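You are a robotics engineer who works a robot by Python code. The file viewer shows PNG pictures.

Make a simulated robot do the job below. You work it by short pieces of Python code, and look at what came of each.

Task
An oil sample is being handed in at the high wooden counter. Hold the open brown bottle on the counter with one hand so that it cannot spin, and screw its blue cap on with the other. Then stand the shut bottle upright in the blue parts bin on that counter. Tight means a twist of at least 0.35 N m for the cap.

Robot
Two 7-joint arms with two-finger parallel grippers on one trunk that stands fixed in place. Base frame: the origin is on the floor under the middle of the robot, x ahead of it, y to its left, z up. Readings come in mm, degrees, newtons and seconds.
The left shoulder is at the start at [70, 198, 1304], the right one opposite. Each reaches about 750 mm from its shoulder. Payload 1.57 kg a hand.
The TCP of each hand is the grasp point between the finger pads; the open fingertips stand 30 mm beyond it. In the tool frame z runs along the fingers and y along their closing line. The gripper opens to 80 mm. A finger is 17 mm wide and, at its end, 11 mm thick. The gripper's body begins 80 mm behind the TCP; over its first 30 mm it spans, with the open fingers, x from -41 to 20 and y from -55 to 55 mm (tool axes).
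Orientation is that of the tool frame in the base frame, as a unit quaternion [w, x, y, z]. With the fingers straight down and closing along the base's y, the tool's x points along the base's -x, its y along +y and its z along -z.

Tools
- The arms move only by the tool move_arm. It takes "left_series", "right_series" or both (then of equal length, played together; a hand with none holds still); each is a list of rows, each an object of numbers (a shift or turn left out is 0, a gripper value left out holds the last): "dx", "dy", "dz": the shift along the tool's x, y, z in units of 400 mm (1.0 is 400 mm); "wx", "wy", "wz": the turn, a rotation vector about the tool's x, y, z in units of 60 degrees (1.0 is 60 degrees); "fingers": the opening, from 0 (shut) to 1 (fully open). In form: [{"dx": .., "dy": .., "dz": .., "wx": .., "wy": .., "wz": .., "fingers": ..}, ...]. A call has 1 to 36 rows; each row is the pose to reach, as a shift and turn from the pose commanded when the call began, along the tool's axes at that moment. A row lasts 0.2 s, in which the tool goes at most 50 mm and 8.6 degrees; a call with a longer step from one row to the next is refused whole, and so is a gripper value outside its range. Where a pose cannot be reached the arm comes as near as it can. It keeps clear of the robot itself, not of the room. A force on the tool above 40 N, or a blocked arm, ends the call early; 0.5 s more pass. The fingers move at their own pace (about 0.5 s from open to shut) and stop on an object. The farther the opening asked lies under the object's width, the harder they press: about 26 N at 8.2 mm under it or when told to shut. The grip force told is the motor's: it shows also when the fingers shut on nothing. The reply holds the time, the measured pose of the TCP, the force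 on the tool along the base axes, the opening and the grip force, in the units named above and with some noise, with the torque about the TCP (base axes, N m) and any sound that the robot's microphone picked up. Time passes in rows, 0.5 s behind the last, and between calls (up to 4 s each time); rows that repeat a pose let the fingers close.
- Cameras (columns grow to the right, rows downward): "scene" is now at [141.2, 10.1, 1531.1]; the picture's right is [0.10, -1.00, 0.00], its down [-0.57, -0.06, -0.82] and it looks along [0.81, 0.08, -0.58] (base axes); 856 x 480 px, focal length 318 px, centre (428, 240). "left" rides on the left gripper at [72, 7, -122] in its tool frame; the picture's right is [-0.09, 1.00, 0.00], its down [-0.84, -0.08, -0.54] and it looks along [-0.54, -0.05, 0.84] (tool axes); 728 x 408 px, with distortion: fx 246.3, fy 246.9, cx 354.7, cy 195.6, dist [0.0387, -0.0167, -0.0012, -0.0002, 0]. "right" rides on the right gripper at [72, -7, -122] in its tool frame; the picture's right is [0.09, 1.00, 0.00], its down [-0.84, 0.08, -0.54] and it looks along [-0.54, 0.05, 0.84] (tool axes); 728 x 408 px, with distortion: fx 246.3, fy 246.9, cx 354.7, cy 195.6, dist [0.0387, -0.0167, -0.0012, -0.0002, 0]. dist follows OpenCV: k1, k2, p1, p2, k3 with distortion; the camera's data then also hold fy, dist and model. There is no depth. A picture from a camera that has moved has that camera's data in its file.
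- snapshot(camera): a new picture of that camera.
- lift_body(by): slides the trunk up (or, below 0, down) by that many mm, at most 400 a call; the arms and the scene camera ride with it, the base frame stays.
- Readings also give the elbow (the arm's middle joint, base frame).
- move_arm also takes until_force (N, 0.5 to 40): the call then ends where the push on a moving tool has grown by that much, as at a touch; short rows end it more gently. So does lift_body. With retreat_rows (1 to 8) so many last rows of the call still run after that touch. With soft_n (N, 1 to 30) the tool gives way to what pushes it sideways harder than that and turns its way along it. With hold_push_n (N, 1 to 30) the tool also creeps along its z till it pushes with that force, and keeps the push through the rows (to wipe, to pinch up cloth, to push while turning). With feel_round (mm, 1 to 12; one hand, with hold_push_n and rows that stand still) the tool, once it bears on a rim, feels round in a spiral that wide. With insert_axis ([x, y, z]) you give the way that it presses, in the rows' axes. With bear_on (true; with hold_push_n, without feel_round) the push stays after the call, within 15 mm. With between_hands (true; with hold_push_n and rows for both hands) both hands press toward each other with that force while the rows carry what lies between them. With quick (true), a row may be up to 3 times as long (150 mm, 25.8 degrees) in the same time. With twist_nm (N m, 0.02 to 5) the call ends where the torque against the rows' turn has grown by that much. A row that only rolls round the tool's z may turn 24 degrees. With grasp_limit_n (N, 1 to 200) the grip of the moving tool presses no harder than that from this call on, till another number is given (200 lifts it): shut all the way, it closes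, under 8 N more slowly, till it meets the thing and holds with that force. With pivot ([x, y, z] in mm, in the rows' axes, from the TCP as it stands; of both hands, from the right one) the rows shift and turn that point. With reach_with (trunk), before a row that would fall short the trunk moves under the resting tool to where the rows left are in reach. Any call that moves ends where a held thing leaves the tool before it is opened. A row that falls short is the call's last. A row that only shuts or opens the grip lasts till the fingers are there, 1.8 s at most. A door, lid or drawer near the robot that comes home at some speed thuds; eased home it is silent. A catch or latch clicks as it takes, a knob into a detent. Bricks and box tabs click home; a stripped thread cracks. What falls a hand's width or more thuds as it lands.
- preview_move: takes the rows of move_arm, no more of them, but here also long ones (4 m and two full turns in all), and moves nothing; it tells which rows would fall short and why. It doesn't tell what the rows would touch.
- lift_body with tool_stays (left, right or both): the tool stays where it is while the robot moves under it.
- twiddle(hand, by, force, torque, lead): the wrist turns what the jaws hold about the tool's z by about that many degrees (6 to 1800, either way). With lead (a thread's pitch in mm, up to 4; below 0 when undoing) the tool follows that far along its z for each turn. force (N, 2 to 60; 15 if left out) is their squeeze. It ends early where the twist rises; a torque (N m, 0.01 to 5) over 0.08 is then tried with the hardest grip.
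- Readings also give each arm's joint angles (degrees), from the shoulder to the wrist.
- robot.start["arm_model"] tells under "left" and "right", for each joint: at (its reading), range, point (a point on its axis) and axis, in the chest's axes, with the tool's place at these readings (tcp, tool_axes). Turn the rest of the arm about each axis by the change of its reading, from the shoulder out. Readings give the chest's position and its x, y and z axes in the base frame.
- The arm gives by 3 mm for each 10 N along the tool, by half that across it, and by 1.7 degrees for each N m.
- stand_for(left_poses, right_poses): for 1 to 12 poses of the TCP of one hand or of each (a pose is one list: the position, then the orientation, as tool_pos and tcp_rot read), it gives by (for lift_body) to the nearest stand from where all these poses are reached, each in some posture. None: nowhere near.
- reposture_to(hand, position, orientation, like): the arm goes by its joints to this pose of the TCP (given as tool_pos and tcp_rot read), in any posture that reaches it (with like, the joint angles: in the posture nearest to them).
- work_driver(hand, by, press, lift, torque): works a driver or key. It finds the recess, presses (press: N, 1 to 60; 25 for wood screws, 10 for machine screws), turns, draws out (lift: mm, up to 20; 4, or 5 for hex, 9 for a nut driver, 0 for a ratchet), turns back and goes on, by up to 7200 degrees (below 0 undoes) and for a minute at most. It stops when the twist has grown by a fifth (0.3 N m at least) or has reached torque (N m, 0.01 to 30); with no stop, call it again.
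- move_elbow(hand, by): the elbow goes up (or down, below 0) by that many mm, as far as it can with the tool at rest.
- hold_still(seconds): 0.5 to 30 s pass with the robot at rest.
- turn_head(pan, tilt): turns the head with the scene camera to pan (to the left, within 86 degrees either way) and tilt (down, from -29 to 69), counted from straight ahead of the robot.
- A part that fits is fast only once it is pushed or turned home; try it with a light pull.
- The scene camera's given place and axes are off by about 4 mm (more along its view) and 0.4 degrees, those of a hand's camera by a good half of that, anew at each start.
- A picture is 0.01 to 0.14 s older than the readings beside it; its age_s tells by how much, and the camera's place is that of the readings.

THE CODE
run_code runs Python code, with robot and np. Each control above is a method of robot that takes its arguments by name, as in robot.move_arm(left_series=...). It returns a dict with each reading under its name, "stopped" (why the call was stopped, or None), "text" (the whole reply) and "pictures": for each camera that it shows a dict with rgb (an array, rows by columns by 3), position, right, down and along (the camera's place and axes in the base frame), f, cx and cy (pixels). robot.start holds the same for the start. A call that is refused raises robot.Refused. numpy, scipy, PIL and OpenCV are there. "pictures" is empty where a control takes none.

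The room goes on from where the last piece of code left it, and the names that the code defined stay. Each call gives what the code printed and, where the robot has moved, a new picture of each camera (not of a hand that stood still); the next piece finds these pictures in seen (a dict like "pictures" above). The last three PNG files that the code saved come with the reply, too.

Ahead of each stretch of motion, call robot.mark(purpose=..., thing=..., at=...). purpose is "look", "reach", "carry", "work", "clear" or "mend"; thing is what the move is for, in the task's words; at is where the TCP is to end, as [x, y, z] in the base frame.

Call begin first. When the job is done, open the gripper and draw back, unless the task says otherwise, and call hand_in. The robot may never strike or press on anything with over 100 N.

Request:
begin()

```text
The code runs in /workdir/runs/start0.
time_s: 0.0
left_tool_pos: [319.6, 438.1, 1465.0]
left_tcp_rot: [0.0, 0.0, 1.0, 0.0]
left_force: [0.0, -0.3, 0.8]
left_torque: [-0.01, 0.02, 0.02]
left_width: 80.1
left_finger_force: 0.1
left_joint angles: [156.5, -0.6, 96.3, 60.2, 26.1, 115.1, 108.7]
left_elbow: [171.9, 224.2, 1529.5]
right_tool_pos: [270.4, 27.2, 1464.6]
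right_tcp_rot: [0.0, 0.0, 1.0, 0.0]
right_force: [-0.1, 0.1, 0.8]
right_torque: [-0.02, 0.03, 0.0]
right_width: 80.0
right_finger_force: 0.0
right_joint angles: [154.8, 9.8, -83.8, 74.8, 153.2, -115.1, 84.6]
right_elbow: [177.6, -213.5, 1529.6]
trunk travel left (down, up): [-877.0, 63.0]
chest position: [2.5, 1.3, 1304.6]
chest axes: [[1.0, 0.0004, -0.0017], [-0.0004, 1.0, -0.001], [0.0017, 0.001, 1.0]]
head pan, tilt: [5.5, 35.0]
at 0 s; pictures: scene, right, left
```

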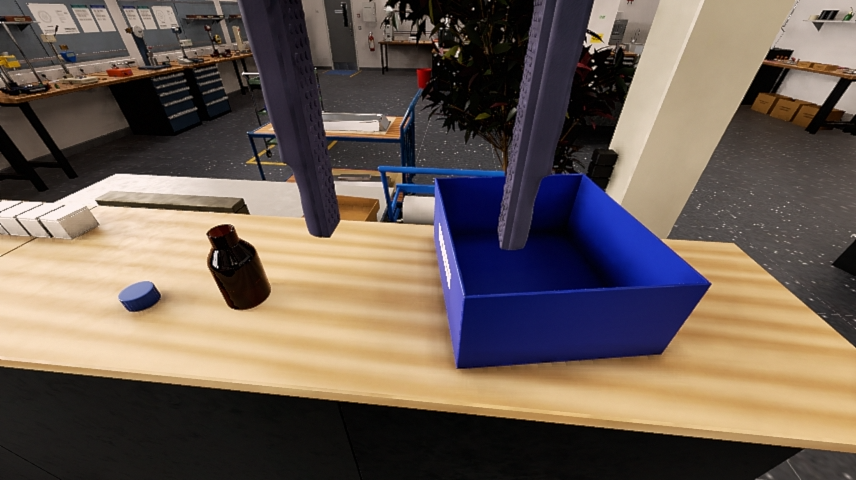

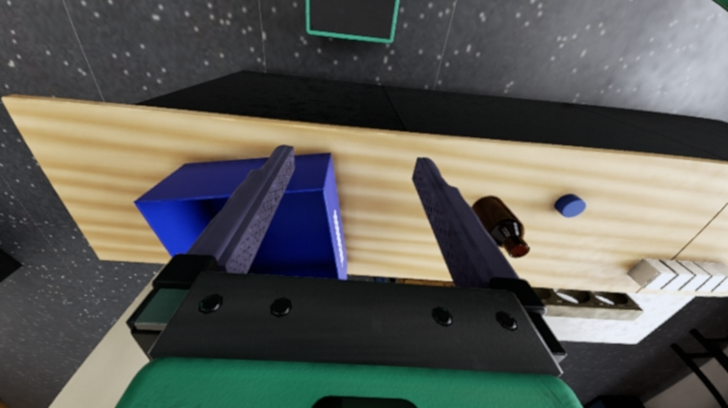

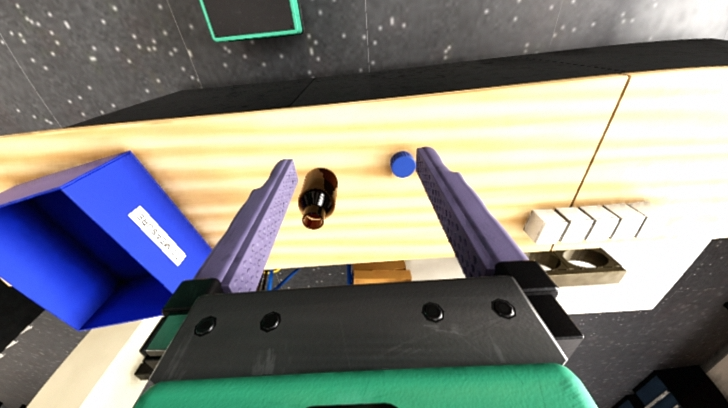

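```python
import cv2, json
from PIL import Image
S=robot.start
print(S.keys())
for k,v in S['pictures'].items():
    print(k,{a:(b if a!='rgb' else b.shape) for a,b in v.items()})
print(json.dumps(S['arm_model'],default=str))
def crop(p,box,sc,name):
    im=Image.fromarray(np.asarray(p['rgb']).astype(np.uint8)).crop(box)
    im=im.resize((im.width*sc,im.height*sc),Image.BICUBIC); im.save(name)
P0=S['pictures']
crop(P0['scene'],(100,200,300,330),6,'a.png')
crop(P0['left'],(280,130,440,250),7,'b.png')
crop(P0['right'],(450,170,610,280),7,'c.png')
```

```text
dict_keys(['stopped', 'text', 'time_s', 'left_tool_pos', 'left_tcp_rot', 'left_force', 'left_torque', 'left_width', 'left_finger_force', 'left_joint angles', 'left_elbow', 'right_tool_pos', 'right_tcp_rot', 'right_force', 'right_torque', 'right_width', 'right_finger_force', 'right_joint angles', 'right_elbow', 'trunk travel left (down, up)', 'chest position', 'chest axes', 'head pan, tilt', 'pictures', 'arm_model'])
scene {'position': array([ 141.2,   10.1, 1531.1]), 'right': array([ 9.600e-02, -9.954e-01,  9.000e-04]), 'down': array([-0.5726, -0.0559, -0.8179]), 'along': array([ 0.8142,  0.0781, -0.5753]), 'f': 317.7, 'cx': 428.0, 'cy': 240.0, 'age_s': 0.024, 'rgb': (480, 856, 3)}
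right {'position': array([ 196.8,   20.9, 1587.8]), 'right': array([-0.091 ,  0.9959,  0.001 ]), 'down': array([0.8371, 0.0759, 0.5417]), 'along': array([ 0.5394,  0.0502, -0.8406]), 'f': 246.3, 'cx': 354.7, 'cy': 195.6, 'fy': 246.9, 'dist': array([ 0.0387, -0.0167, -0.0012, -0.0002,  0.    ]), 'model': 'radial', 'age_s': 0.034, 'rgb': (408, 728, 3)}
left {'position': array([ 247.3,  445.5, 1585.7]), 'right': array([9.080e-02, 9.959e-01, 8.000e-04]), 'down': array([ 0.8374, -0.0768,  0.5412]), 'along': array([ 0.539 , -0.0484, -0.8409]), 'f': 246.3, 'cx': 354.7, 'cy': 195.6, 'fy': 246.9, 'dist': array([ 0.0387, -0.0167, -0.0012, -0.0002,  0.    ]), 'model': 'radial', 'age_s': 0.035, 'rgb': (408, 728, 3)}
{"left": {"at": [156.52, -0.61, 96.34, 60.22, 26.06, 115.13, 108.68], "range": [[-66.0, 170.0], [-23.0, 147.0], [-147.0, 147.0], [2.0, 144.0], [-164.0, 164.0], [-115.0, 115.0], [-172.0, 172.0]], "point": [[67.8, 132.2, 0.6], [67.8, 197.0, 0.6], [97.5, 196.2, 69.4], [169.9, 221.8, 229.0], [204.3, 285.9, 290.6], [314.7, 433.7, 373.5], [314.9, 433.8, 318.5]], "axis": [[0.0, -1.0, -0.001], [-0.9179, -0.0004, 0.3969], [-0.3968, 0.0116, -0.9178], [-0.9118, 0.11, 0.3956], [-0.2887, -0.8569, -0.4271], [-0.9474, 0.3201, -0.0017], [-0.0025, -0.0019, 1.0]], "slides": [false, false, false, false, false, false, false], "tcp": [315.3, 434.1, 163.5], "tool_axes": [[-1.0, -0.0001, -0.0025], [-0.0001, 1.0, 0.0019], [0.0025, 0.0019, -1.0]]}, "right": {"at": [154.76, 9.84, -83.78, 74.78, 153.16, -115.15, 84.57], "range": [[-66.0, 170.0], [-23.0, 147.0], [-147.0, 147.0], [2.0, 144.0], [-164.0, 164.0], [-115.0, 115.0], [-172.0, 172.0]], "point": [[67.8, -134.9, 0.3], [67.8, -199.7, 0.2], [99.2, -212.6, 67.1], [171.7, -215.4, 228.6], [190.9, -145.0, 290.1], [264.5, 24.0, 373.2], [264.7, 24.1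, 318.2]], "axis": [[0.0, -1.0, -0.001], [0.9052, 0.0004, -0.4249], [0.4187, -0.1718, 0.8917], [-0.9078, -0.1072, 0.4056], [0.0849, 0.8998, 0.4279], [0.9954, -0.0953, 0.0029], [0.0032, 0.003, -1.0]], "slides": [false, false, false, false, false, false, false], "tcp": [265.1, 24.6, 163.2], "tool_axes": [[-1.0, 0.0007, -0.0032], [0.0007, 1.0, 0.003], [0.0032, 0.003, -1.0]]}}
at 0 s; pictures: a.png, b.png, c.png
```

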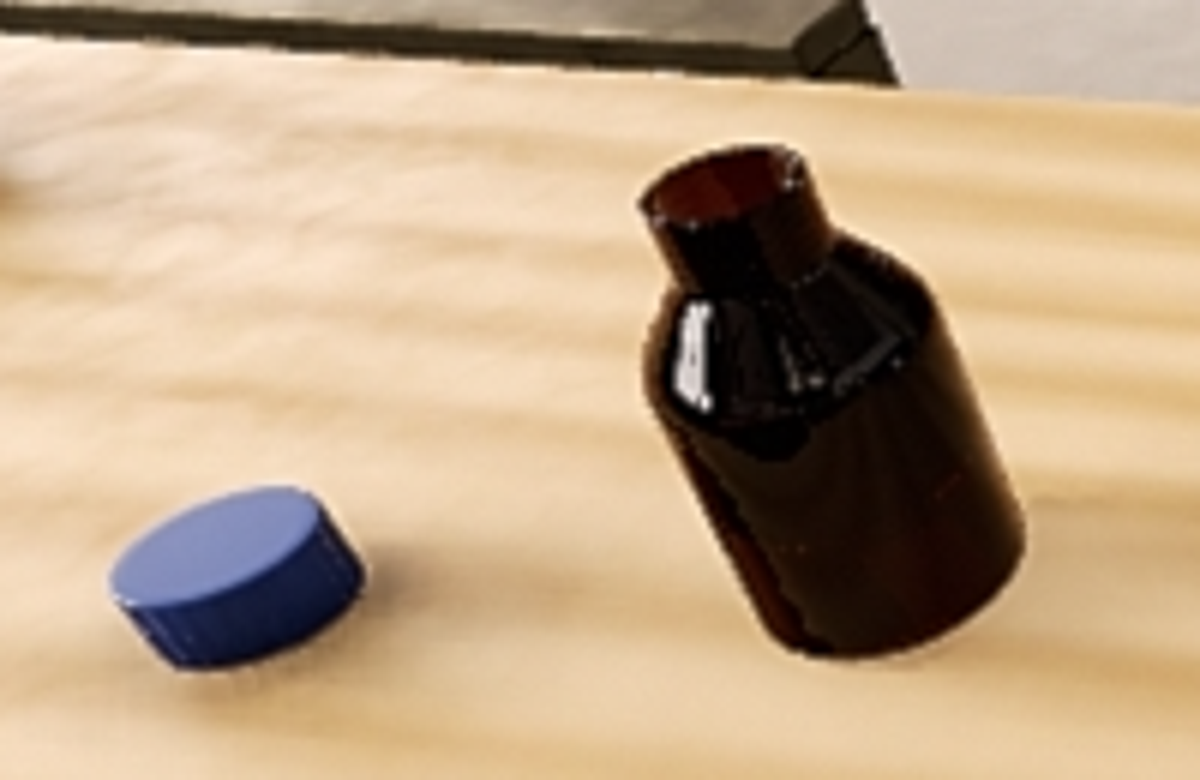

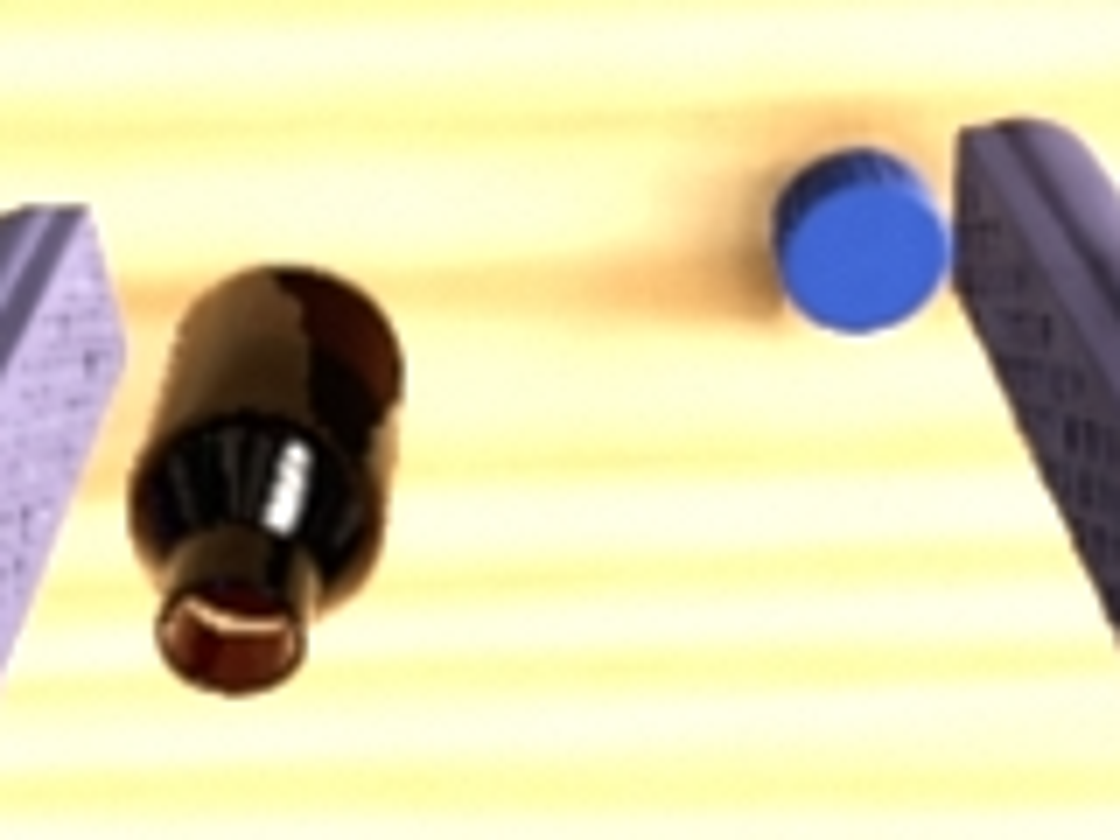

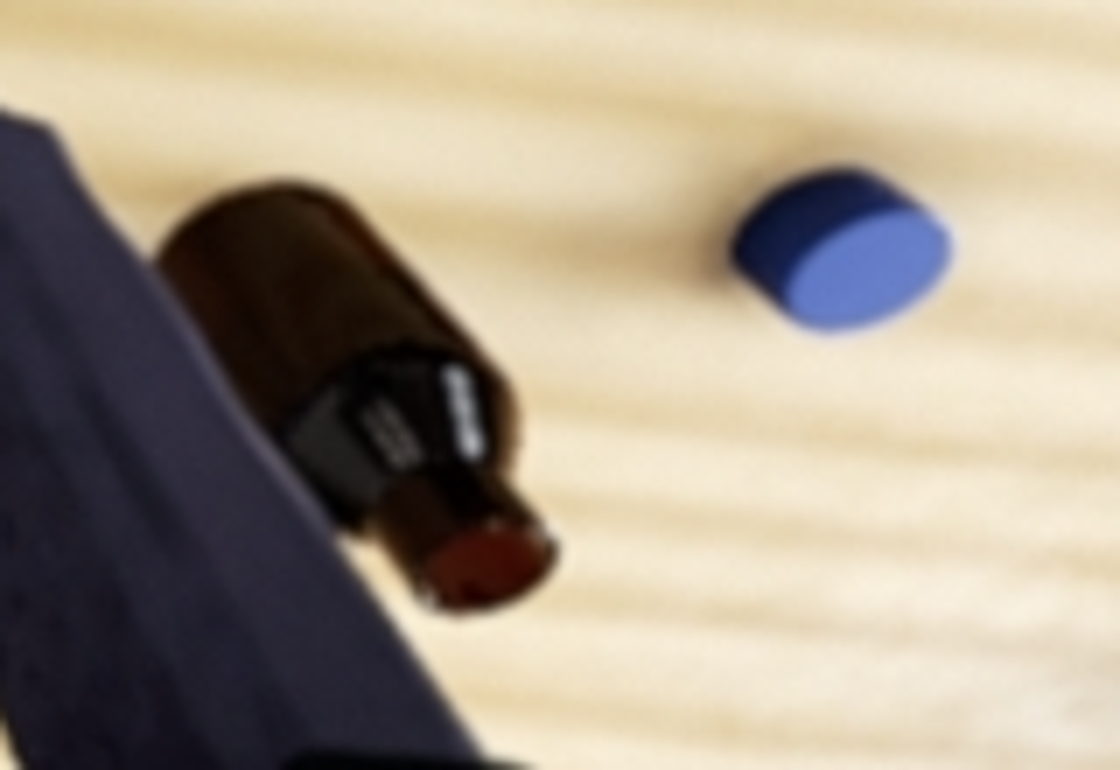

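```python
from scipy.spatial.transform import Rotation as Rot
from scipy.optimize import least_squares
def ray(p,u,v):
    if 'dist' in p:
        K=np.array([[p['f'],0,p['cx']],[0,p['fy'],p['cy']],[0,0,1]])
        x,y=cv2.undistortPointsIter(np.array([[[u,v]]],float),K,np.array(p['dist']),None,None,(3,50,1e-9))[0,0]
    else:
        x,y=(u-p['cx'])/p['f'],(v-p['cy'])/p['f']
    d=x*np.array(p['right'])+y*np.array(p['down'])+np.array(p['along'])
    return np.array(p['position'],float),d/np.linalg.norm(d)
def proj(p,X):
    X=np.atleast_2d(X)-np.array(p['position'])
    z=X@np.array(p['along']); x=X@np.array(p['right'])/z; y=X@np.array(p['down'])/z
    if 'dist' in p:
        k1,k2,p1,p2,k3=p['dist']; r2=x*x+y*y; a=1+k1*r2+k2*r2*r2+k3*r2**3
        xd=x*a+2*p1*x*y+p2*(r2+2*x*x); yd=y*a+p1*(r2+2*y*y)+2*p2*x*y
        return np.c_[p['cx']+p['f']*xd,p['cy']+p['fy']*yd]
    return np.c_[p['cx']+p['f']*x,p['cy']+p['f']*y]
def tri(obs):
    A=np.zeros((3,3));b=np.zeros(3);rs=[]
    for p,u,v in obs:
        o,d=ray(p,u,v);M=np.eye(3)-np.outer(d,d);A+=M;b+=M@o;rs.append((o,M))
    X=np.linalg.solve(A,b)
    return X.round(1),[round(float(np.linalg.norm(M@(X-o))),1) for o,M in rs]
def onz(p,u,v,z):
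    o,d=ray(p,u,v);return (o+d*(z-o[2])/d[2]).round(1)
s,l,r=P0['scene'],P0['left'],P0['right']
print('cap',tri([(s,100+216/6,200+546/6),(l,280+862/7,130+260/7),(r,450+868/7,170+268/7)]))
print('mouth',tri([(s,100+722/6,200+186/6),(l,280+231/7,130+638/7),(r,450+488/7,170+567/7)]))
print('bin front-left bottom',tri([(s,457,368),(l,131,151),(r,331,153)]))
print('bin front-left top',tri([(s,465,296),(l,62,187),(r,323,188)]))
print('bin front-right top',tri([(s,711,283),(r,135,201)]))
print('bin front-right bottom',tri([(s,660,354),(r,185,164)]))
print('bin back-left top',tri([(s,435,179),(l,80,330)]))
print('counter corner back right',tri([(s,733,243),(r,101,259)]))
crop(s,(400,150,760,400),3,'a.png')
crop(l,(0,120,260,350),4,'b.png')
crop(r,(100,120,380,310),4,'c.png')
```

```text
cap (array([ 466.6,  517.7, 1159.4]), [6.5, 2.2, 6.2])
mouth (array([ 499. ,  351.9, 1265.8]), [6.4, 2.9, 4.9])
bin front-left bottom (array([ 399.9,   -6.3, 1127.8]), [4.5, 1.4, 4.1])
bin front-left top (array([ 400.1,   -7.7, 1265.1]), [6.3, 2.5, 5.1])
bin front-right top (array([ 417.6, -263.4, 1300.7]), [0.7, 0.7])
bin front-right bottom (array([ 427.3, -272.9, 1165.4]), [1.1, 1.1])
bin back-left top (array([ 548.1,   36.3, 1372.3]), [22.8, 22.8])
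counter corner back right (array([ 682.8, -517.9, 1181.2]), [0.1, 0.1])
at 0 s; pictures: a.png, b.png, c.png
```

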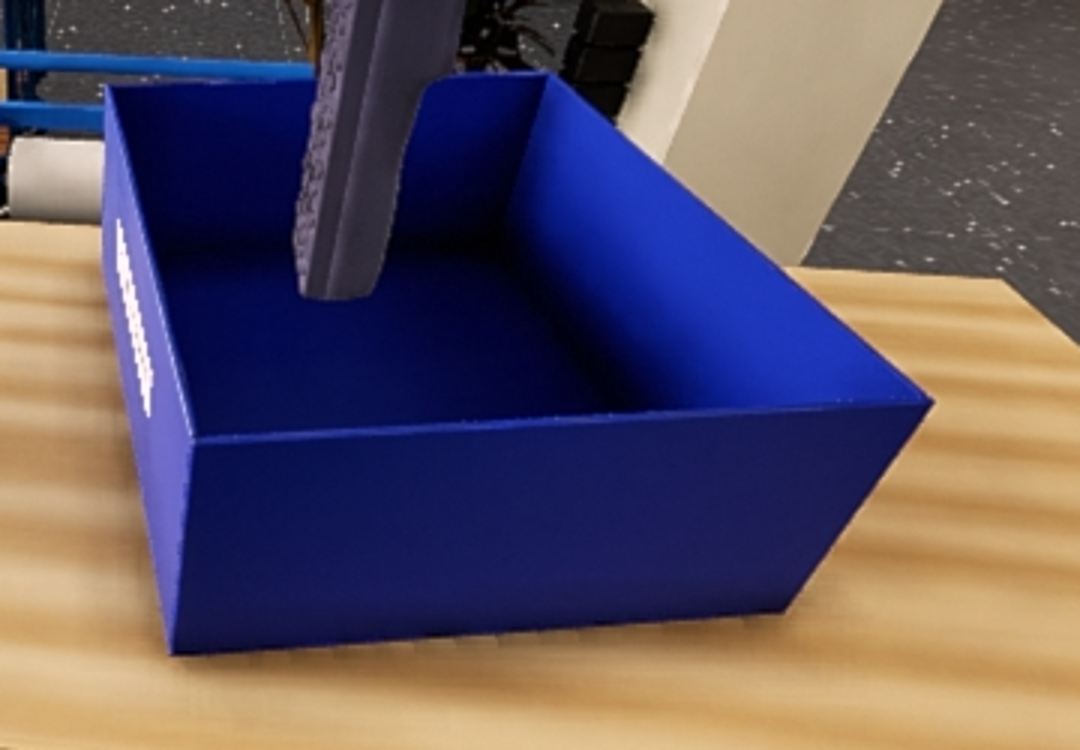

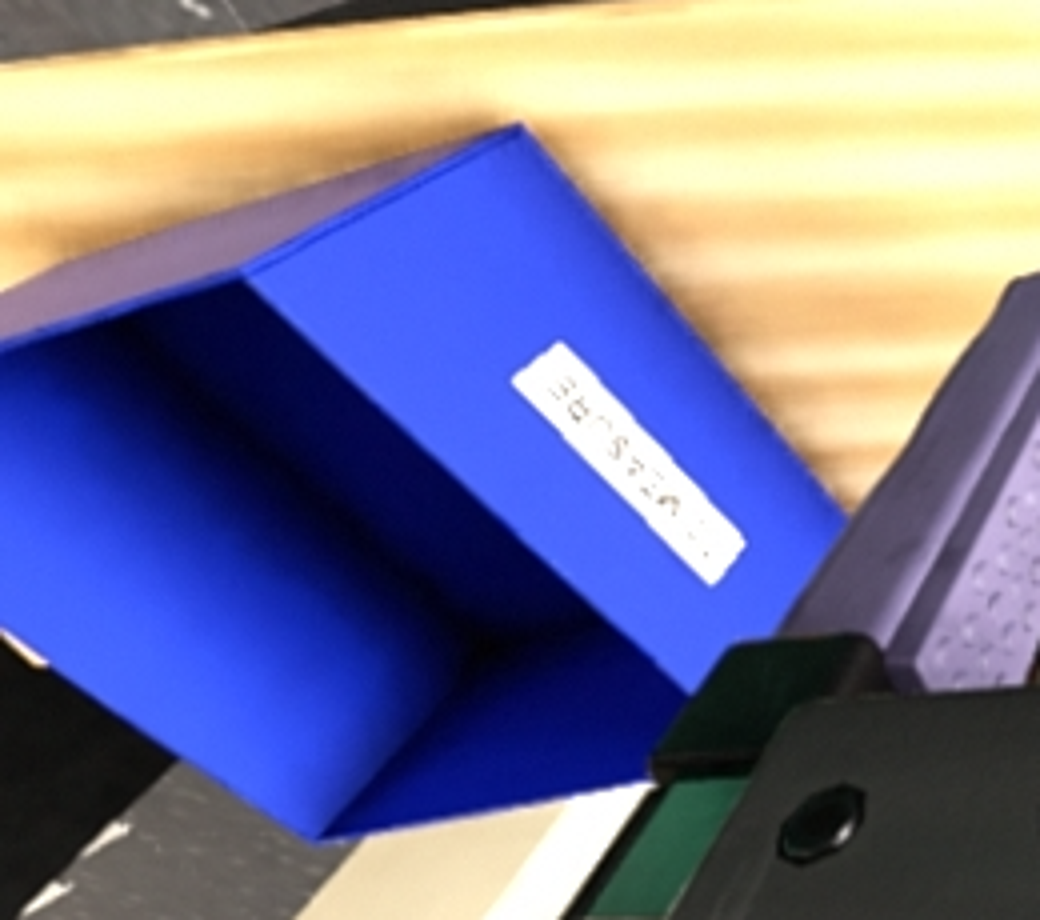

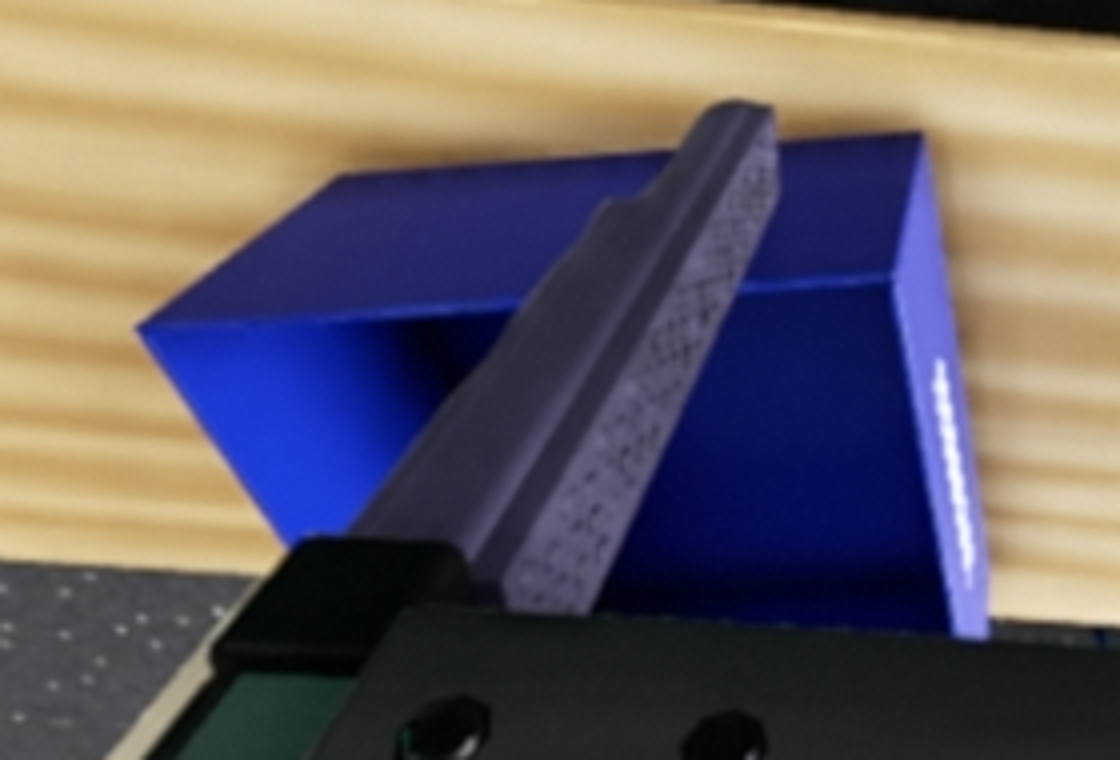

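```python
def adj(p,d):
    q=dict(p); R=Rot.from_rotvec(np.radians(d[3:6])).as_matrix()
    q['position']=np.array(p['position'])+d[:3]
    for k in('right','down','along'): q[k]=R@np.array(p[k])
    return q
obs={'cap':{'scene':(100+216/6,200+546/6),'left':(280+862/7,130+260/7),'right':(450+868/7,170+268/7)},
'mouth':{'scene':(100+722/6,200+186/6),'left':(280+231/7,130+638/7),'right':(450+488/7,170+567/7)},
'FLb':{'scene':(400+171/3,150+655/3),'left':(521/4,120+123/4),'right':(100+923/4,120+132/4)},
'FLt':{'scene':(400+193/3,150+440/3),'left':(243/4,120+271/4),'right':(100+896/4,120+277/4)},
'FRt':{'scene':(400+934/3,150+401/3),'right':(100+136/4,120+327/4)},
'FRb':{'scene':(400+785/3,150+611/3),'right':(100+340/4,120+175/4)},
'BRt':{'scene':(400+550/3,150+72/3),'left':(316/4,120+841/4)},
'cc':{'scene':(400+1002/3,150+279/3),'right':(100.5,259.5)},
}
names=list(obs); cams=['scene','left','right']
X0=np.array([tri([(P0[c],)+uv for c,uv in obs[n].items()])[0] for n in names])
def res(x):
    D=x[:18].reshape(3,6); X=dict(zip(names,x[18:].reshape(-1,3))); out=[]
    for i,c in enumerate(cams):
        q=adj(P0[c],D[i]); sp,sa=(4,.4) if c=='scene' else (2.4,.25)
        out+=list(D[i,:3]/sp)+list(D[i,3:]/sa)
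        for n in names:
            if c in obs[n]: out+=list((proj(q,X[n])[0]-obs[n][c])/0.5)
    out+=[X['FLb'][2]-X['FRb'][2],X['FLb'][2]-X['cc'][2],X['FLt'][2]-X['FRt'][2],X['FLt'][2]-X['BRt'][2]]
    out+=list(X['FLb'][:2]-X['FLt'][:2])+list(X['FRb'][:2]-X['FRt'][:2])
    return np.array(out)
sol=least_squares(res,np.r_[np.zeros(18),X0.ravel()])
print(sol.cost); D=sol.x[:18].reshape(3,6); print(D.round(2))
cov=np.linalg.inv(sol.jac.T@sol.jac); sd=np.sqrt(np.diag(cov))[18:].reshape(-1,3)
for n,x,e in zip(names,sol.x[18:].reshape(-1,3),sd): print(n,x.round(1),e.round(1))
A0={c:adj(P0[c],D[i]) for i,c in enumerate(cams)}
crop(s,(0,170,260,270),4,'a.png')
crop(l,(500,40,728,300),4,'b.png')
crop(s,(260,150,580,270),4,'c.png')
```

```text
3.5863165626772346
[[-0.61 -0.04 -5.87 -0.25  0.32 -0.  ]
 [-0.24 -0.32  0.68  0.05 -0.02 -0.11]
 [ 0.46  0.34  1.43  0.04 -0.09  0.09]]
cap [ 468.2  519.9 1153.1] [3.7 3.7 5.2]
mouth [ 499.7  352.  1262. ] [3.4 2.4 3.5]
FLb [ 398.5   -7.4 1126.2] [2.9 2.7 4.8]
FLt [ 399.    -7.4 1264.7] [2.8 2.6 3.5]
FRt [ 450.3 -301.  1264.4] [3.6 5.4 3.5]
FRb [ 450.5 -301.2 1126.5] [3.6 5.5 4.9]
BRt [ 763.5 -244.1 1264.8] [6.7 5.2 3.7]
cc [ 754.8 -594.2 1126.2] [7.3 9.6 4.9]
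at 0 s; pictures: a.png, b.png, c.png
```

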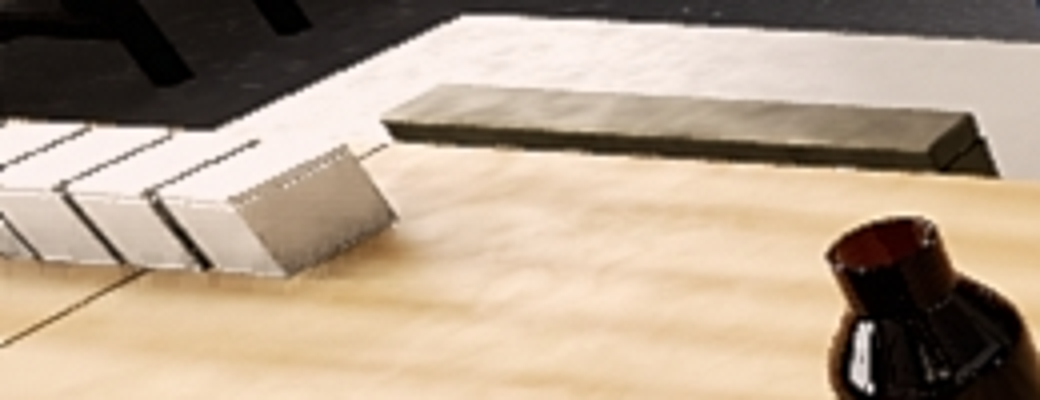

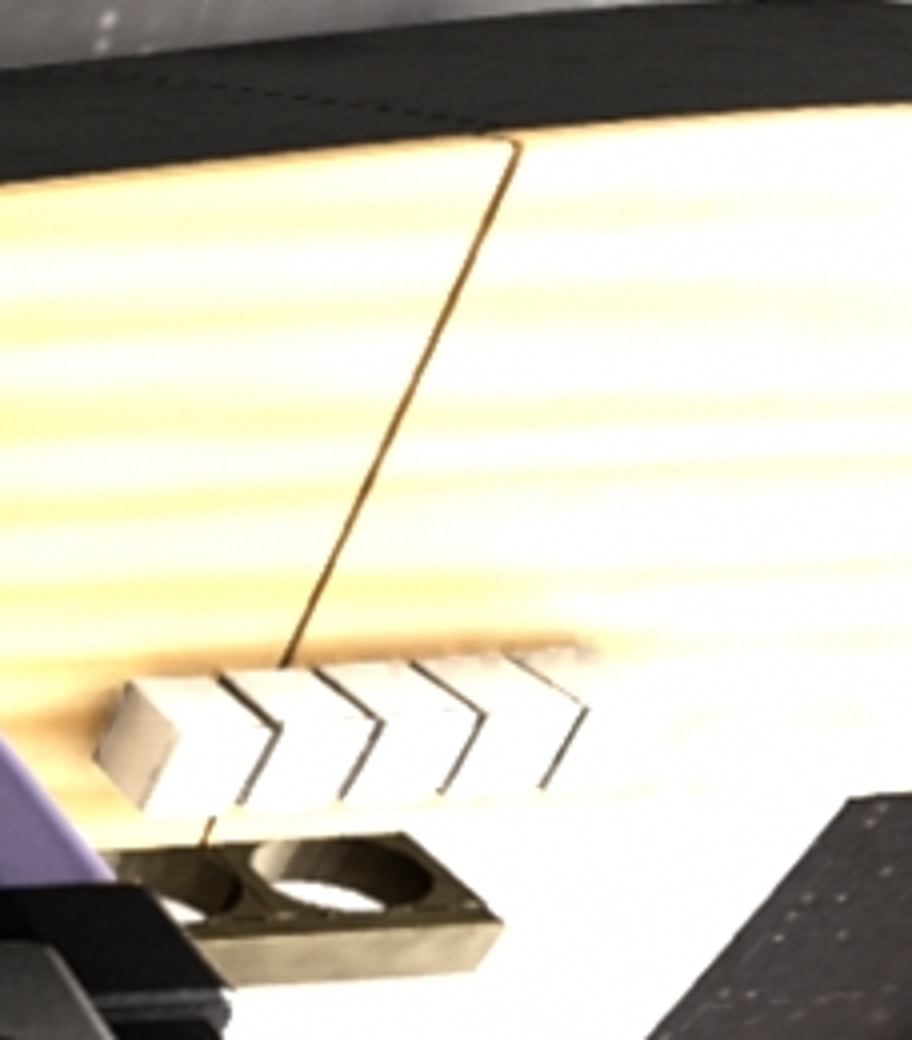

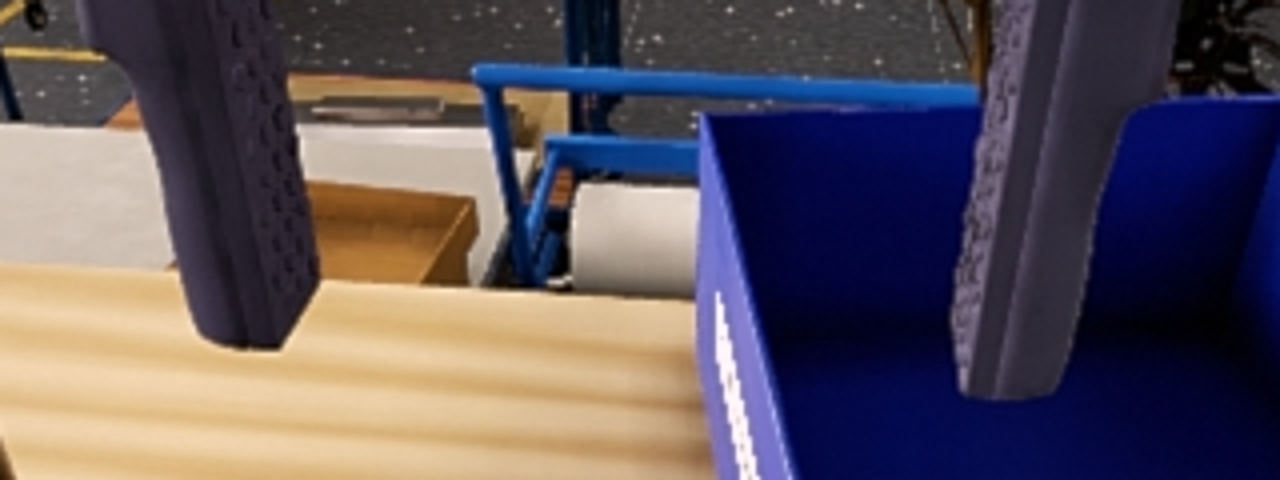

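```python
from scipy.spatial import ConvexHull
from scipy import ndimage as ndi
th=np.linspace(0,2*np.pi,72,endpoint=False)
def circ(x,y,z,r): return np.c_[x+r*np.cos(th),y+r*np.sin(th),np.full_like(th,z)]
def contour(p,box,fn,sc=8,seed=None):
    im=np.asarray(p['rgb']).astype(np.float32)[box[1]:box[3],box[0]:box[2]]
    im=cv2.resize(im,None,fx=sc,fy=sc,interpolation=cv2.INTER_CUBIC)
    m=fn(im).astype(np.uint8)
    cs,_=cv2.findContours(m,cv2.RETR_EXTERNAL,cv2.CHAIN_APPROX_NONE)
    c=max(cs,key=cv2.contourArea)[:,0,:].astype(float)
    return (c+.5)/sc+np.array(box[:2])
def sdist_hull(pts2,q):
    h=ConvexHull(pts2); return (q@h.equations[:,:2].T+h.equations[:,2]).max(1)
def overlay(p,box,sc,curves,name,pts=None):
    im=np.asarray(p['rgb']).astype(np.uint8)[box[1]:box[3],box[0]:box[2]]
    im=cv2.resize(im,None,fx=sc,fy=sc,interpolation=cv2.INTER_CUBIC).copy()
    for c in curves:
        uv=(proj(p,c)-np.array(box[:2]))*sc
        cv2.polylines(im,[uv.round().astype(np.int32)],True,(0,255,0),1)
    if pts is not None:
        for q in (pts-np.array(box[:2]))*sc: cv2.circle(im,tuple(int(a) for a in q),1,(255,0,0),-1)
    Image.fromarray(im).save(name)
blue=lambda im:(im[...,2]-im[...,0])>5
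capc={'scene':contour(s,(110,272,170,320),blue),'left':contour(l,(384,145,416,183),blue),'right':contour(r,(548,186,595,225),blue)}
capc['left']=capc['left'][capc['left'][:,0]<415]
dark=lambda t:(lambda im:im[...,1]<t)
botc={'scene':contour(s,(195,218,280,318),dark(125)),'left':contour(l,(296,160,345,236),dark(150)),'right':contour(r,(470,190,540,265),dark(120))}
c=botc['right']; botc['right']=c[(c[:,0]-472)>(c[:,1]-207)*0.72+4]
c=botc['left']; botc['left']=c[(c[:,0]>297.8)]
def capres(x,cams,cs):
    out=[]
    for c in cs:
        pts=proj(cams[c],np.r_[circ(x[0],x[1],x[2],x[3]),circ(x[0],x[1],x[2]-x[4],x[3])])
        out+=list(sdist_hull(pts,cs[c][::6]))
    return np.array(out)
fc=least_squares(capres,[468,520,1153,25,22],args=(A0,capc),loss='soft_l1',f_scale=.3);print(fc.x.round(1),np.abs(fc.fun).mean())
def botcurves(x):
    X,Y,zt,z0,R,rn,zs,zn=x
    return [circ(X,Y,z0,R),circ(X,Y,zs,R),circ(X,Y,zn,rn),circ(X,Y,zt,rn)]
def botres(x,cams,cs):
    out=[];C=botcurves(x)
    for c in cs:
        pp=[proj(cams[c],k) for k in C]; q=cs[c][::6]
        out+=list(np.min([sdist_hull(np.r_[pp[i],pp[i+1]],q) for i in range(3)],0))
    return np.array(out)
fb=least_squares(botres,[500,352,1262,1128,35,19,1215,1238],args=(A0,botc),loss='soft_l1',f_scale=.3);print(fb.x.round(1),np.abs(fb.fun).mean())
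x=fc.x; cur=botcurves(fb.x)+[circ(x[0],x[1],x[2],x[3]),circ(x[0],x[1],x[2]-x[4],x[3])]
overlay(A0['scene'],(100,200,300,330),6,cur,'a.png');overlay(A0['left'],(280,130,440,250),7,cur,'b.png');overlay(A0['right'],(450,170,610,280),7,cur,'c.png')
for uv in [(0,361),(428,403),(855,441),(300,217),(435,179)]: print(uv,onz(A0['scene'],*uv,1128),onz(A0['scene'],*uv,1265))
print(onz(A0['scene'],72,239,1128),onz(A0['scene'],100,224,1128))
```

```text
[ 470.2  522.3 1151.8   22.7   22.7] 0.30635330920683057
[ 500.   351.6 1262.1 1128.7   34.    17.5 1212.7 1241.8] 0.2697287694366579
(0, 361) [ 345.2  627.5 1128. ] [ 274.6  414.6 1265. ]
(428, 403) [ 345.5   28.  1128. ] [ 274.8   21.8 1265. ]
(855, 441) [ 350.2 -464.1 1128. ] [ 277.9 -300.5 1265. ]
(300, 217) [ 758.8  375.2 1128. ] [ 545.6  249.3 1265. ]
(435, 179) [1006.8   71.  1128. ] [ 708.1   50.  1265. ]
[ 621.2  821.8 1128. ] [ 681.6  817.8 1128. ]
at 0 s; pictures: a.png, b.png, c.png
```

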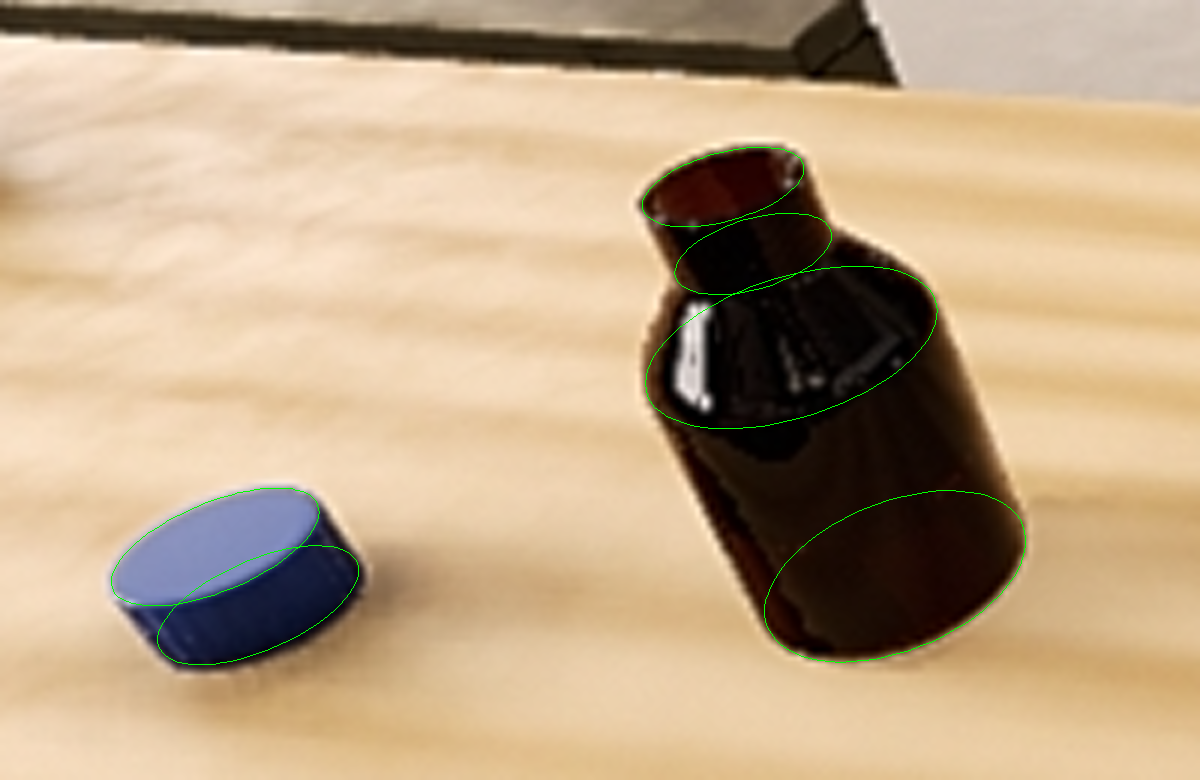

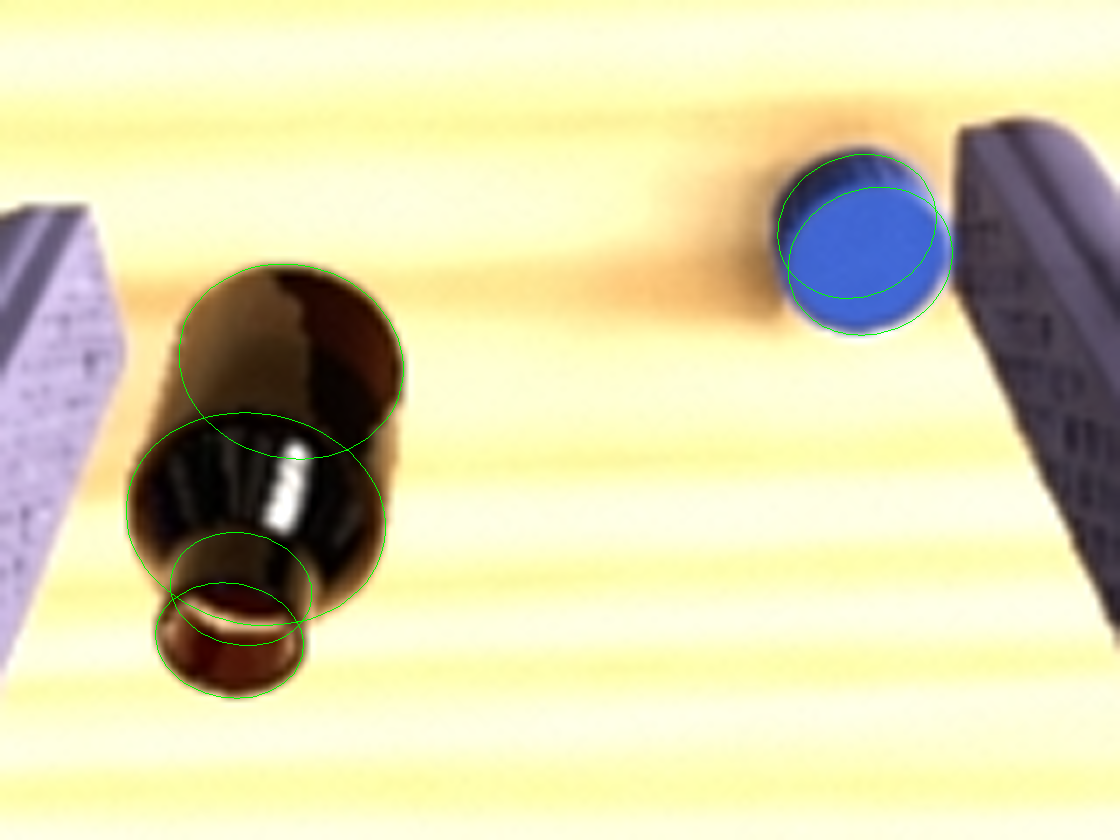

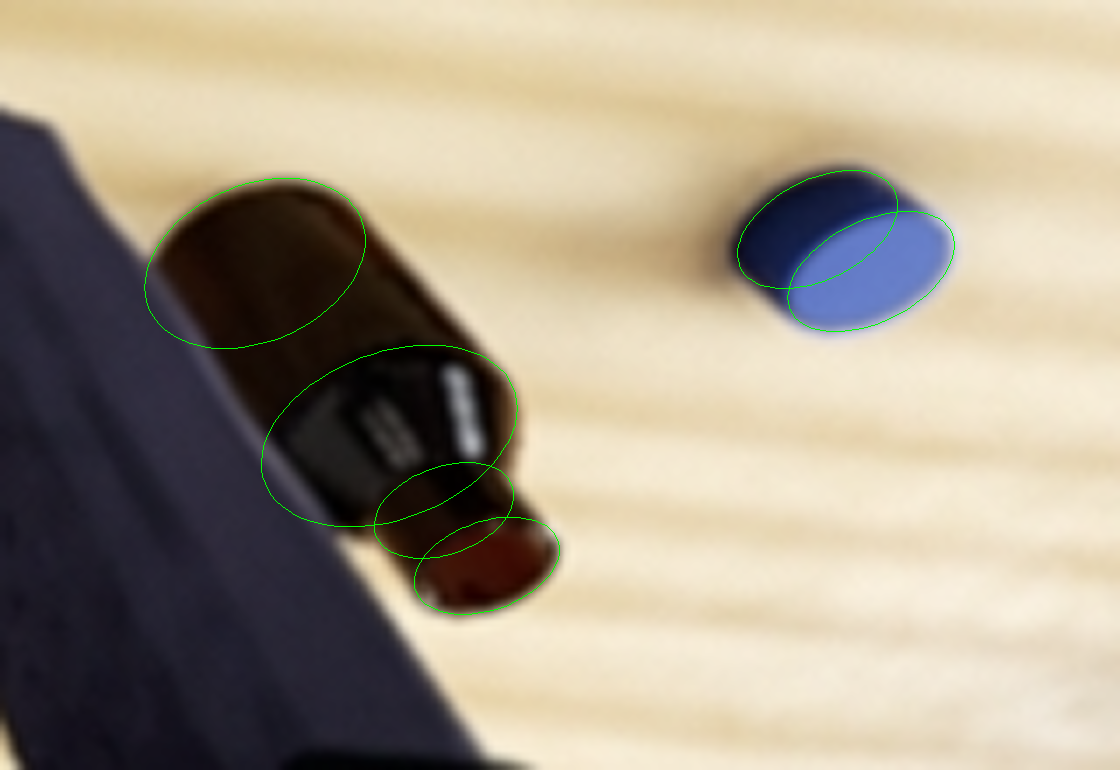

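```python
from scipy.spatial.transform import Slerp
def q2R(q): return Rot.from_quat([q[1],q[2],q[3],q[0]]).as_matrix()
def R2q(R):
    q=Rot.from_matrix(R).as_quat(); return [float(q[3]),float(q[0]),float(q[1]),float(q[2])]
Rz=lambda a:Rot.from_euler('z',a,degrees=True).as_matrix()
Ry=lambda a:Rot.from_euler('y',a,degrees=True).as_matrix()
RD=q2R([0,0,1,0])
def side(yaw,pitch): return Rz(yaw)@Ry(-(90-pitch))@RD   # camera below
cmd={'left':(np.array(S['left_tool_pos']),RD.copy()),'right':(np.array(S['right_tool_pos']),RD.copy())}
def row(base,p,R,f=None):
    d=base[1].T@(np.array(p)-base[0])/400; w=np.degrees(Rot.from_matrix(base[1].T@R).as_rotvec())/60
    o=dict(dx=float(d[0]),dy=float(d[1]),dz=float(d[2]),wx=float(w[0]),wy=float(w[1]),wz=float(w[2]))
    if f is not None:o['fingers']=float(f)
    return o
AM=S['arm_model']
def fk(h,q,chest=np.array(S['chest position'])):
    m=AM[h];R=np.eye(3);t=np.zeros(3);pts=[]
    for i in range(7):
        p=np.array(m['point'][i]);a=np.array(m['axis'][i]);a=a/np.linalg.norm(a)
        pts.append(R@p+t+chest)
        Ri=Rot.from_rotvec(a*np.radians(q[i]-m['at'][i])).as_matrix()
        t=R@(p-Ri@p)+t;R=R@Ri
    return R@np.array(m['tcp'])+t+chest,R@np.array(m['tool_axes']).T,np.array(pts)
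for h in cmd:
    q=list(AM[h]['at']);
    for e in (2,10,20,30,40,60):
        q[3]=e;pts=fk(h,q)[2];print(h,e,np.linalg.norm(pts[5]-pts[1]).round(0),end='; ')
print()
B=np.array([500,351.6]);
for yaw,pit in [(52,30),(55,25),(60,30),(45,30),(52,35)]:
    R=side(yaw,pit);g=np.r_[B,1180];pre=g-R[:,2]*100
    o=robot.preview_move(right_series=[row(cmd['right'],pre,R),row(cmd['right'],g,R)]);print(yaw,pit,o['text'])
print(o.keys())
for yaw in (0,40):
    R=Rz(yaw)@RD
    o=robot.preview_move(left_series=[row(cmd['left'],p,R) for p in ([470,522,1250],[470,522,1162],[470,522,1320],[500,352,1320],[500,352,1275],[500,352,1435],[470,100,1435],[480,-60,1435],[490,-70,1280])]);print(yaw,o['text'])
```

```text
left 2 539.0; left 10 543.0; left 20 544.0; left 30 540.0; left 40 533.0; left 60 506.0; right 2 539.0; right 10 543.0; right 20 544.0; right 30 541.0; right 40 533.0; right 60 507.0; 
52 30 right hand would fall short: row 2 (row 2: the arm would meet the robot's body; short by 19.0 mm and 0.0 degrees; no clear posture reaches the last pose from here; it does with the tool turned by [12.0, -2.0, 9.0] degrees about the base axes; with reach_with the robot looks for a place from which the rows are in reach)
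55 25 every row is in reach
60 30 right hand would fall short: row 2 (row 2: the arm would meet the robot's body; short by 8.0 mm and 0.0 degrees; the last pose is in reach with the trunk moved by -50.0 mm; with reach_with the robot looks for a place from which the rows are in reach)
45 30 right hand would fall short: row 2 (row 2: the arm would meet the robot's body; short by 47.0 mm and 0.0 degrees; no clear posture reaches the last pose from here; it does with the tool turned by [11.0, -4.0, 9.0] degrees about the base axes; with reach_with the robot looks for a place from which the rows are in reach)
52 35 right hand would fall short: row 2 (row 2: the arm would meet the robot's body; short by 31.0 mm and 0.0 degrees; no clear posture reaches the last pose from here; it does with the tool turned by [12.0, -9.0, 0.0] degrees about the base axes; with reach_with the robot looks for a place from which the rows are in reach)
dict_keys(['stopped', 'text', 'right hand would fall short', 'pictures'])
0 left hand would fall short: row 3, 6, 7, 8, 9 (row 3: the arm is stretched; short by 27.0 mm and 0.0 degrees; another posture of the arm reaches the last pose; with reach_with the robot looks for a place from which the rows are in reach)
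40 left hand would fall short: row 3, 6, 7, 8, 9 (row 3: the arm is stretched; short by 28.0 mm and 0.0 degrees; another posture of the arm reaches the last pose; with reach_with the robot looks for a place from which the rows are in reach)
at 0 s; pictures: scene
```

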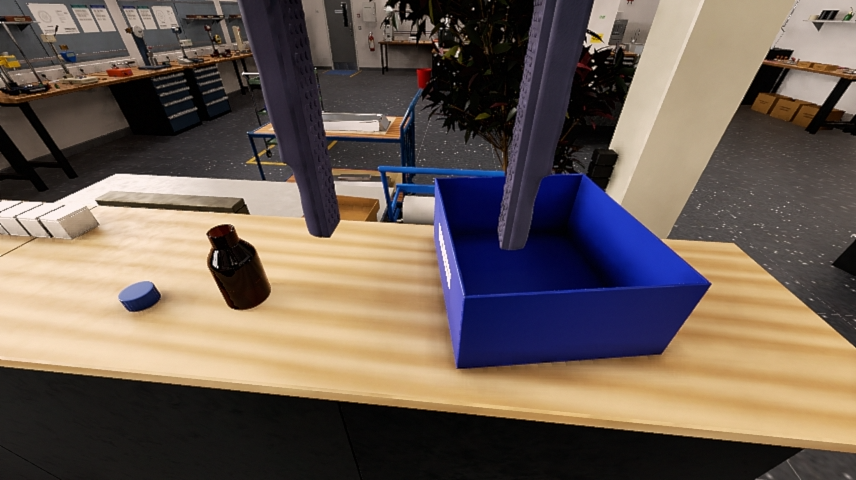

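```python
def sideup(yaw,pitch): return side(yaw,pitch)@Rz(180)
for up in (0,1):
  for yaw,pit in [(52,15),(58,15),(58,20),(65,15),(60,25),(55,10)]:
    R=(sideup if up else side)(yaw,pit);g=np.r_[B,1180];pre=g-R[:,2]*100
    o=robot.preview_move(right_series=[row(cmd['right'],pre,R),row(cmd['right'],g,R),row(cmd['right'],g+R[:,2]*10,R)]);print(up,yaw,pit,o['text'][:230])
def tilt(a,az): # fingers lean outward toward azimuth az
    return Rz(az)@Ry(-a)@Rz(-az)
for yaw in (0,-90):
  for t in (8,15):
    R=Rz(yaw)@RD;Rt=tilt(t,-33)@R
    def tcp(b,R): return np.array(b,float)-R[:,2]*147-[0,0,60]
    W=[([500,352,1275],R),(tcp([490,200,1285],R),R),(tcp([490,60,1295],Rt),Rt),(tcp([495,-80,1295],Rt),Rt),(tcp([495,-80,1160],R),R),(tcp([495,-80,1125],R),R)]
    o=robot.preview_move(left_series=[row(cmd['left'],*w) for w in W]);print(yaw,t,o['text'])
```

```text
0 52 15 right hand would fall short: row 3 (row 3: the arm would meet the robot's body; short by 4.0 mm and 0.0 degrees; another posture of the arm reaches the last pose; with reach_with the robot looks for a place from which the rows are
0 58 15 every row is in reach
0 58 20 every row is in reach
0 65 15 every row is in reach
0 60 25 right hand would fall short: row 3 (row 3: the arm would meet the robot's body; short by 6.0 mm and 0.0 degrees; the last pose is in reach with the trunk moved by -100.0 mm; with reach_with the robot looks for a place from which t
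0 55 10 every row is in reach
1 52 15 right hand would fall short: row 1, 2, 3 (row 1: the arm would meet the robot's body; short by 70.0 mm and 24.0 degrees; another posture of the arm reaches the last pose; with reach_with the robot looks for a place from which the 
1 58 15 right hand would fall short: row 1, 2, 3 (row 1: the arm would meet the robot's body; short by 40.0 mm and 13.0 degrees; another posture of the arm reaches the last pose; with reach_with the robot looks for a place from which the 
1 58 20 right hand would fall short: row 1, 2, 3 (row 1: the arm would meet the robot's body; short by 39.0 mm and 13.0 degrees; another posture of the arm reaches the last pose; with reach_with the robot looks for a place from which the 
1 65 15 right hand would fall short: row 2, 3 (row 2: the arm would meet the robot's body; short by 101.0 mm and 0.0 degrees; another posture of the arm reaches the last pose; with reach_with the robot looks for a place from which the row
1 60 25 right hand would fall short: row 1, 2, 3 (row 1: the arm would meet the robot's body; short by 33.0 mm and 11.0 degrees; the last pose is in reach with the trunk moved by -50.0 mm; with reach_with the robot looks for a place from 
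1 55 10 right hand would fall short: row 1, 2, 3 (row 1: the arm would meet the robot's body; short by 53.0 mm and 18.0 degrees; another posture of the arm reaches the last pose; with reach_with the robot looks for a place from which the 
0 8 left hand would fall short: row 3, 4, 5, 6 (row 3: the arm would meet the robot's body; short by 98.0 mm and 6.0 degrees; another posture of the arm reaches the last pose; with reach_with the robot looks for a place from which the rows are in reach)
0 15 left hand would fall short: row 3, 4, 5, 6 (row 3: the arm would meet the robot's body; short by 88.0 mm and 11.0 degrees; another posture of the arm reaches the last pose; with reach_with the robot looks for a place from which the rows are in reach)
-90 8 left hand would fall short: row 3, 4, 5, 6 (row 3: the arm would meet the robot's body; short by 86.0 mm and 6.0 degrees; another posture of the arm reaches the last pose; with reach_with the robot looks for a place from which the rows are in reach)
-90 15 left hand would fall short: row 3, 4, 5, 6 (row 3: the arm would meet the robot's body; short by 86.0 mm and 11.0 degrees; another posture of the arm reaches the last pose; with reach_with the robot looks for a place from which the rows are in reach)
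at 0 s; pictures: scene
```

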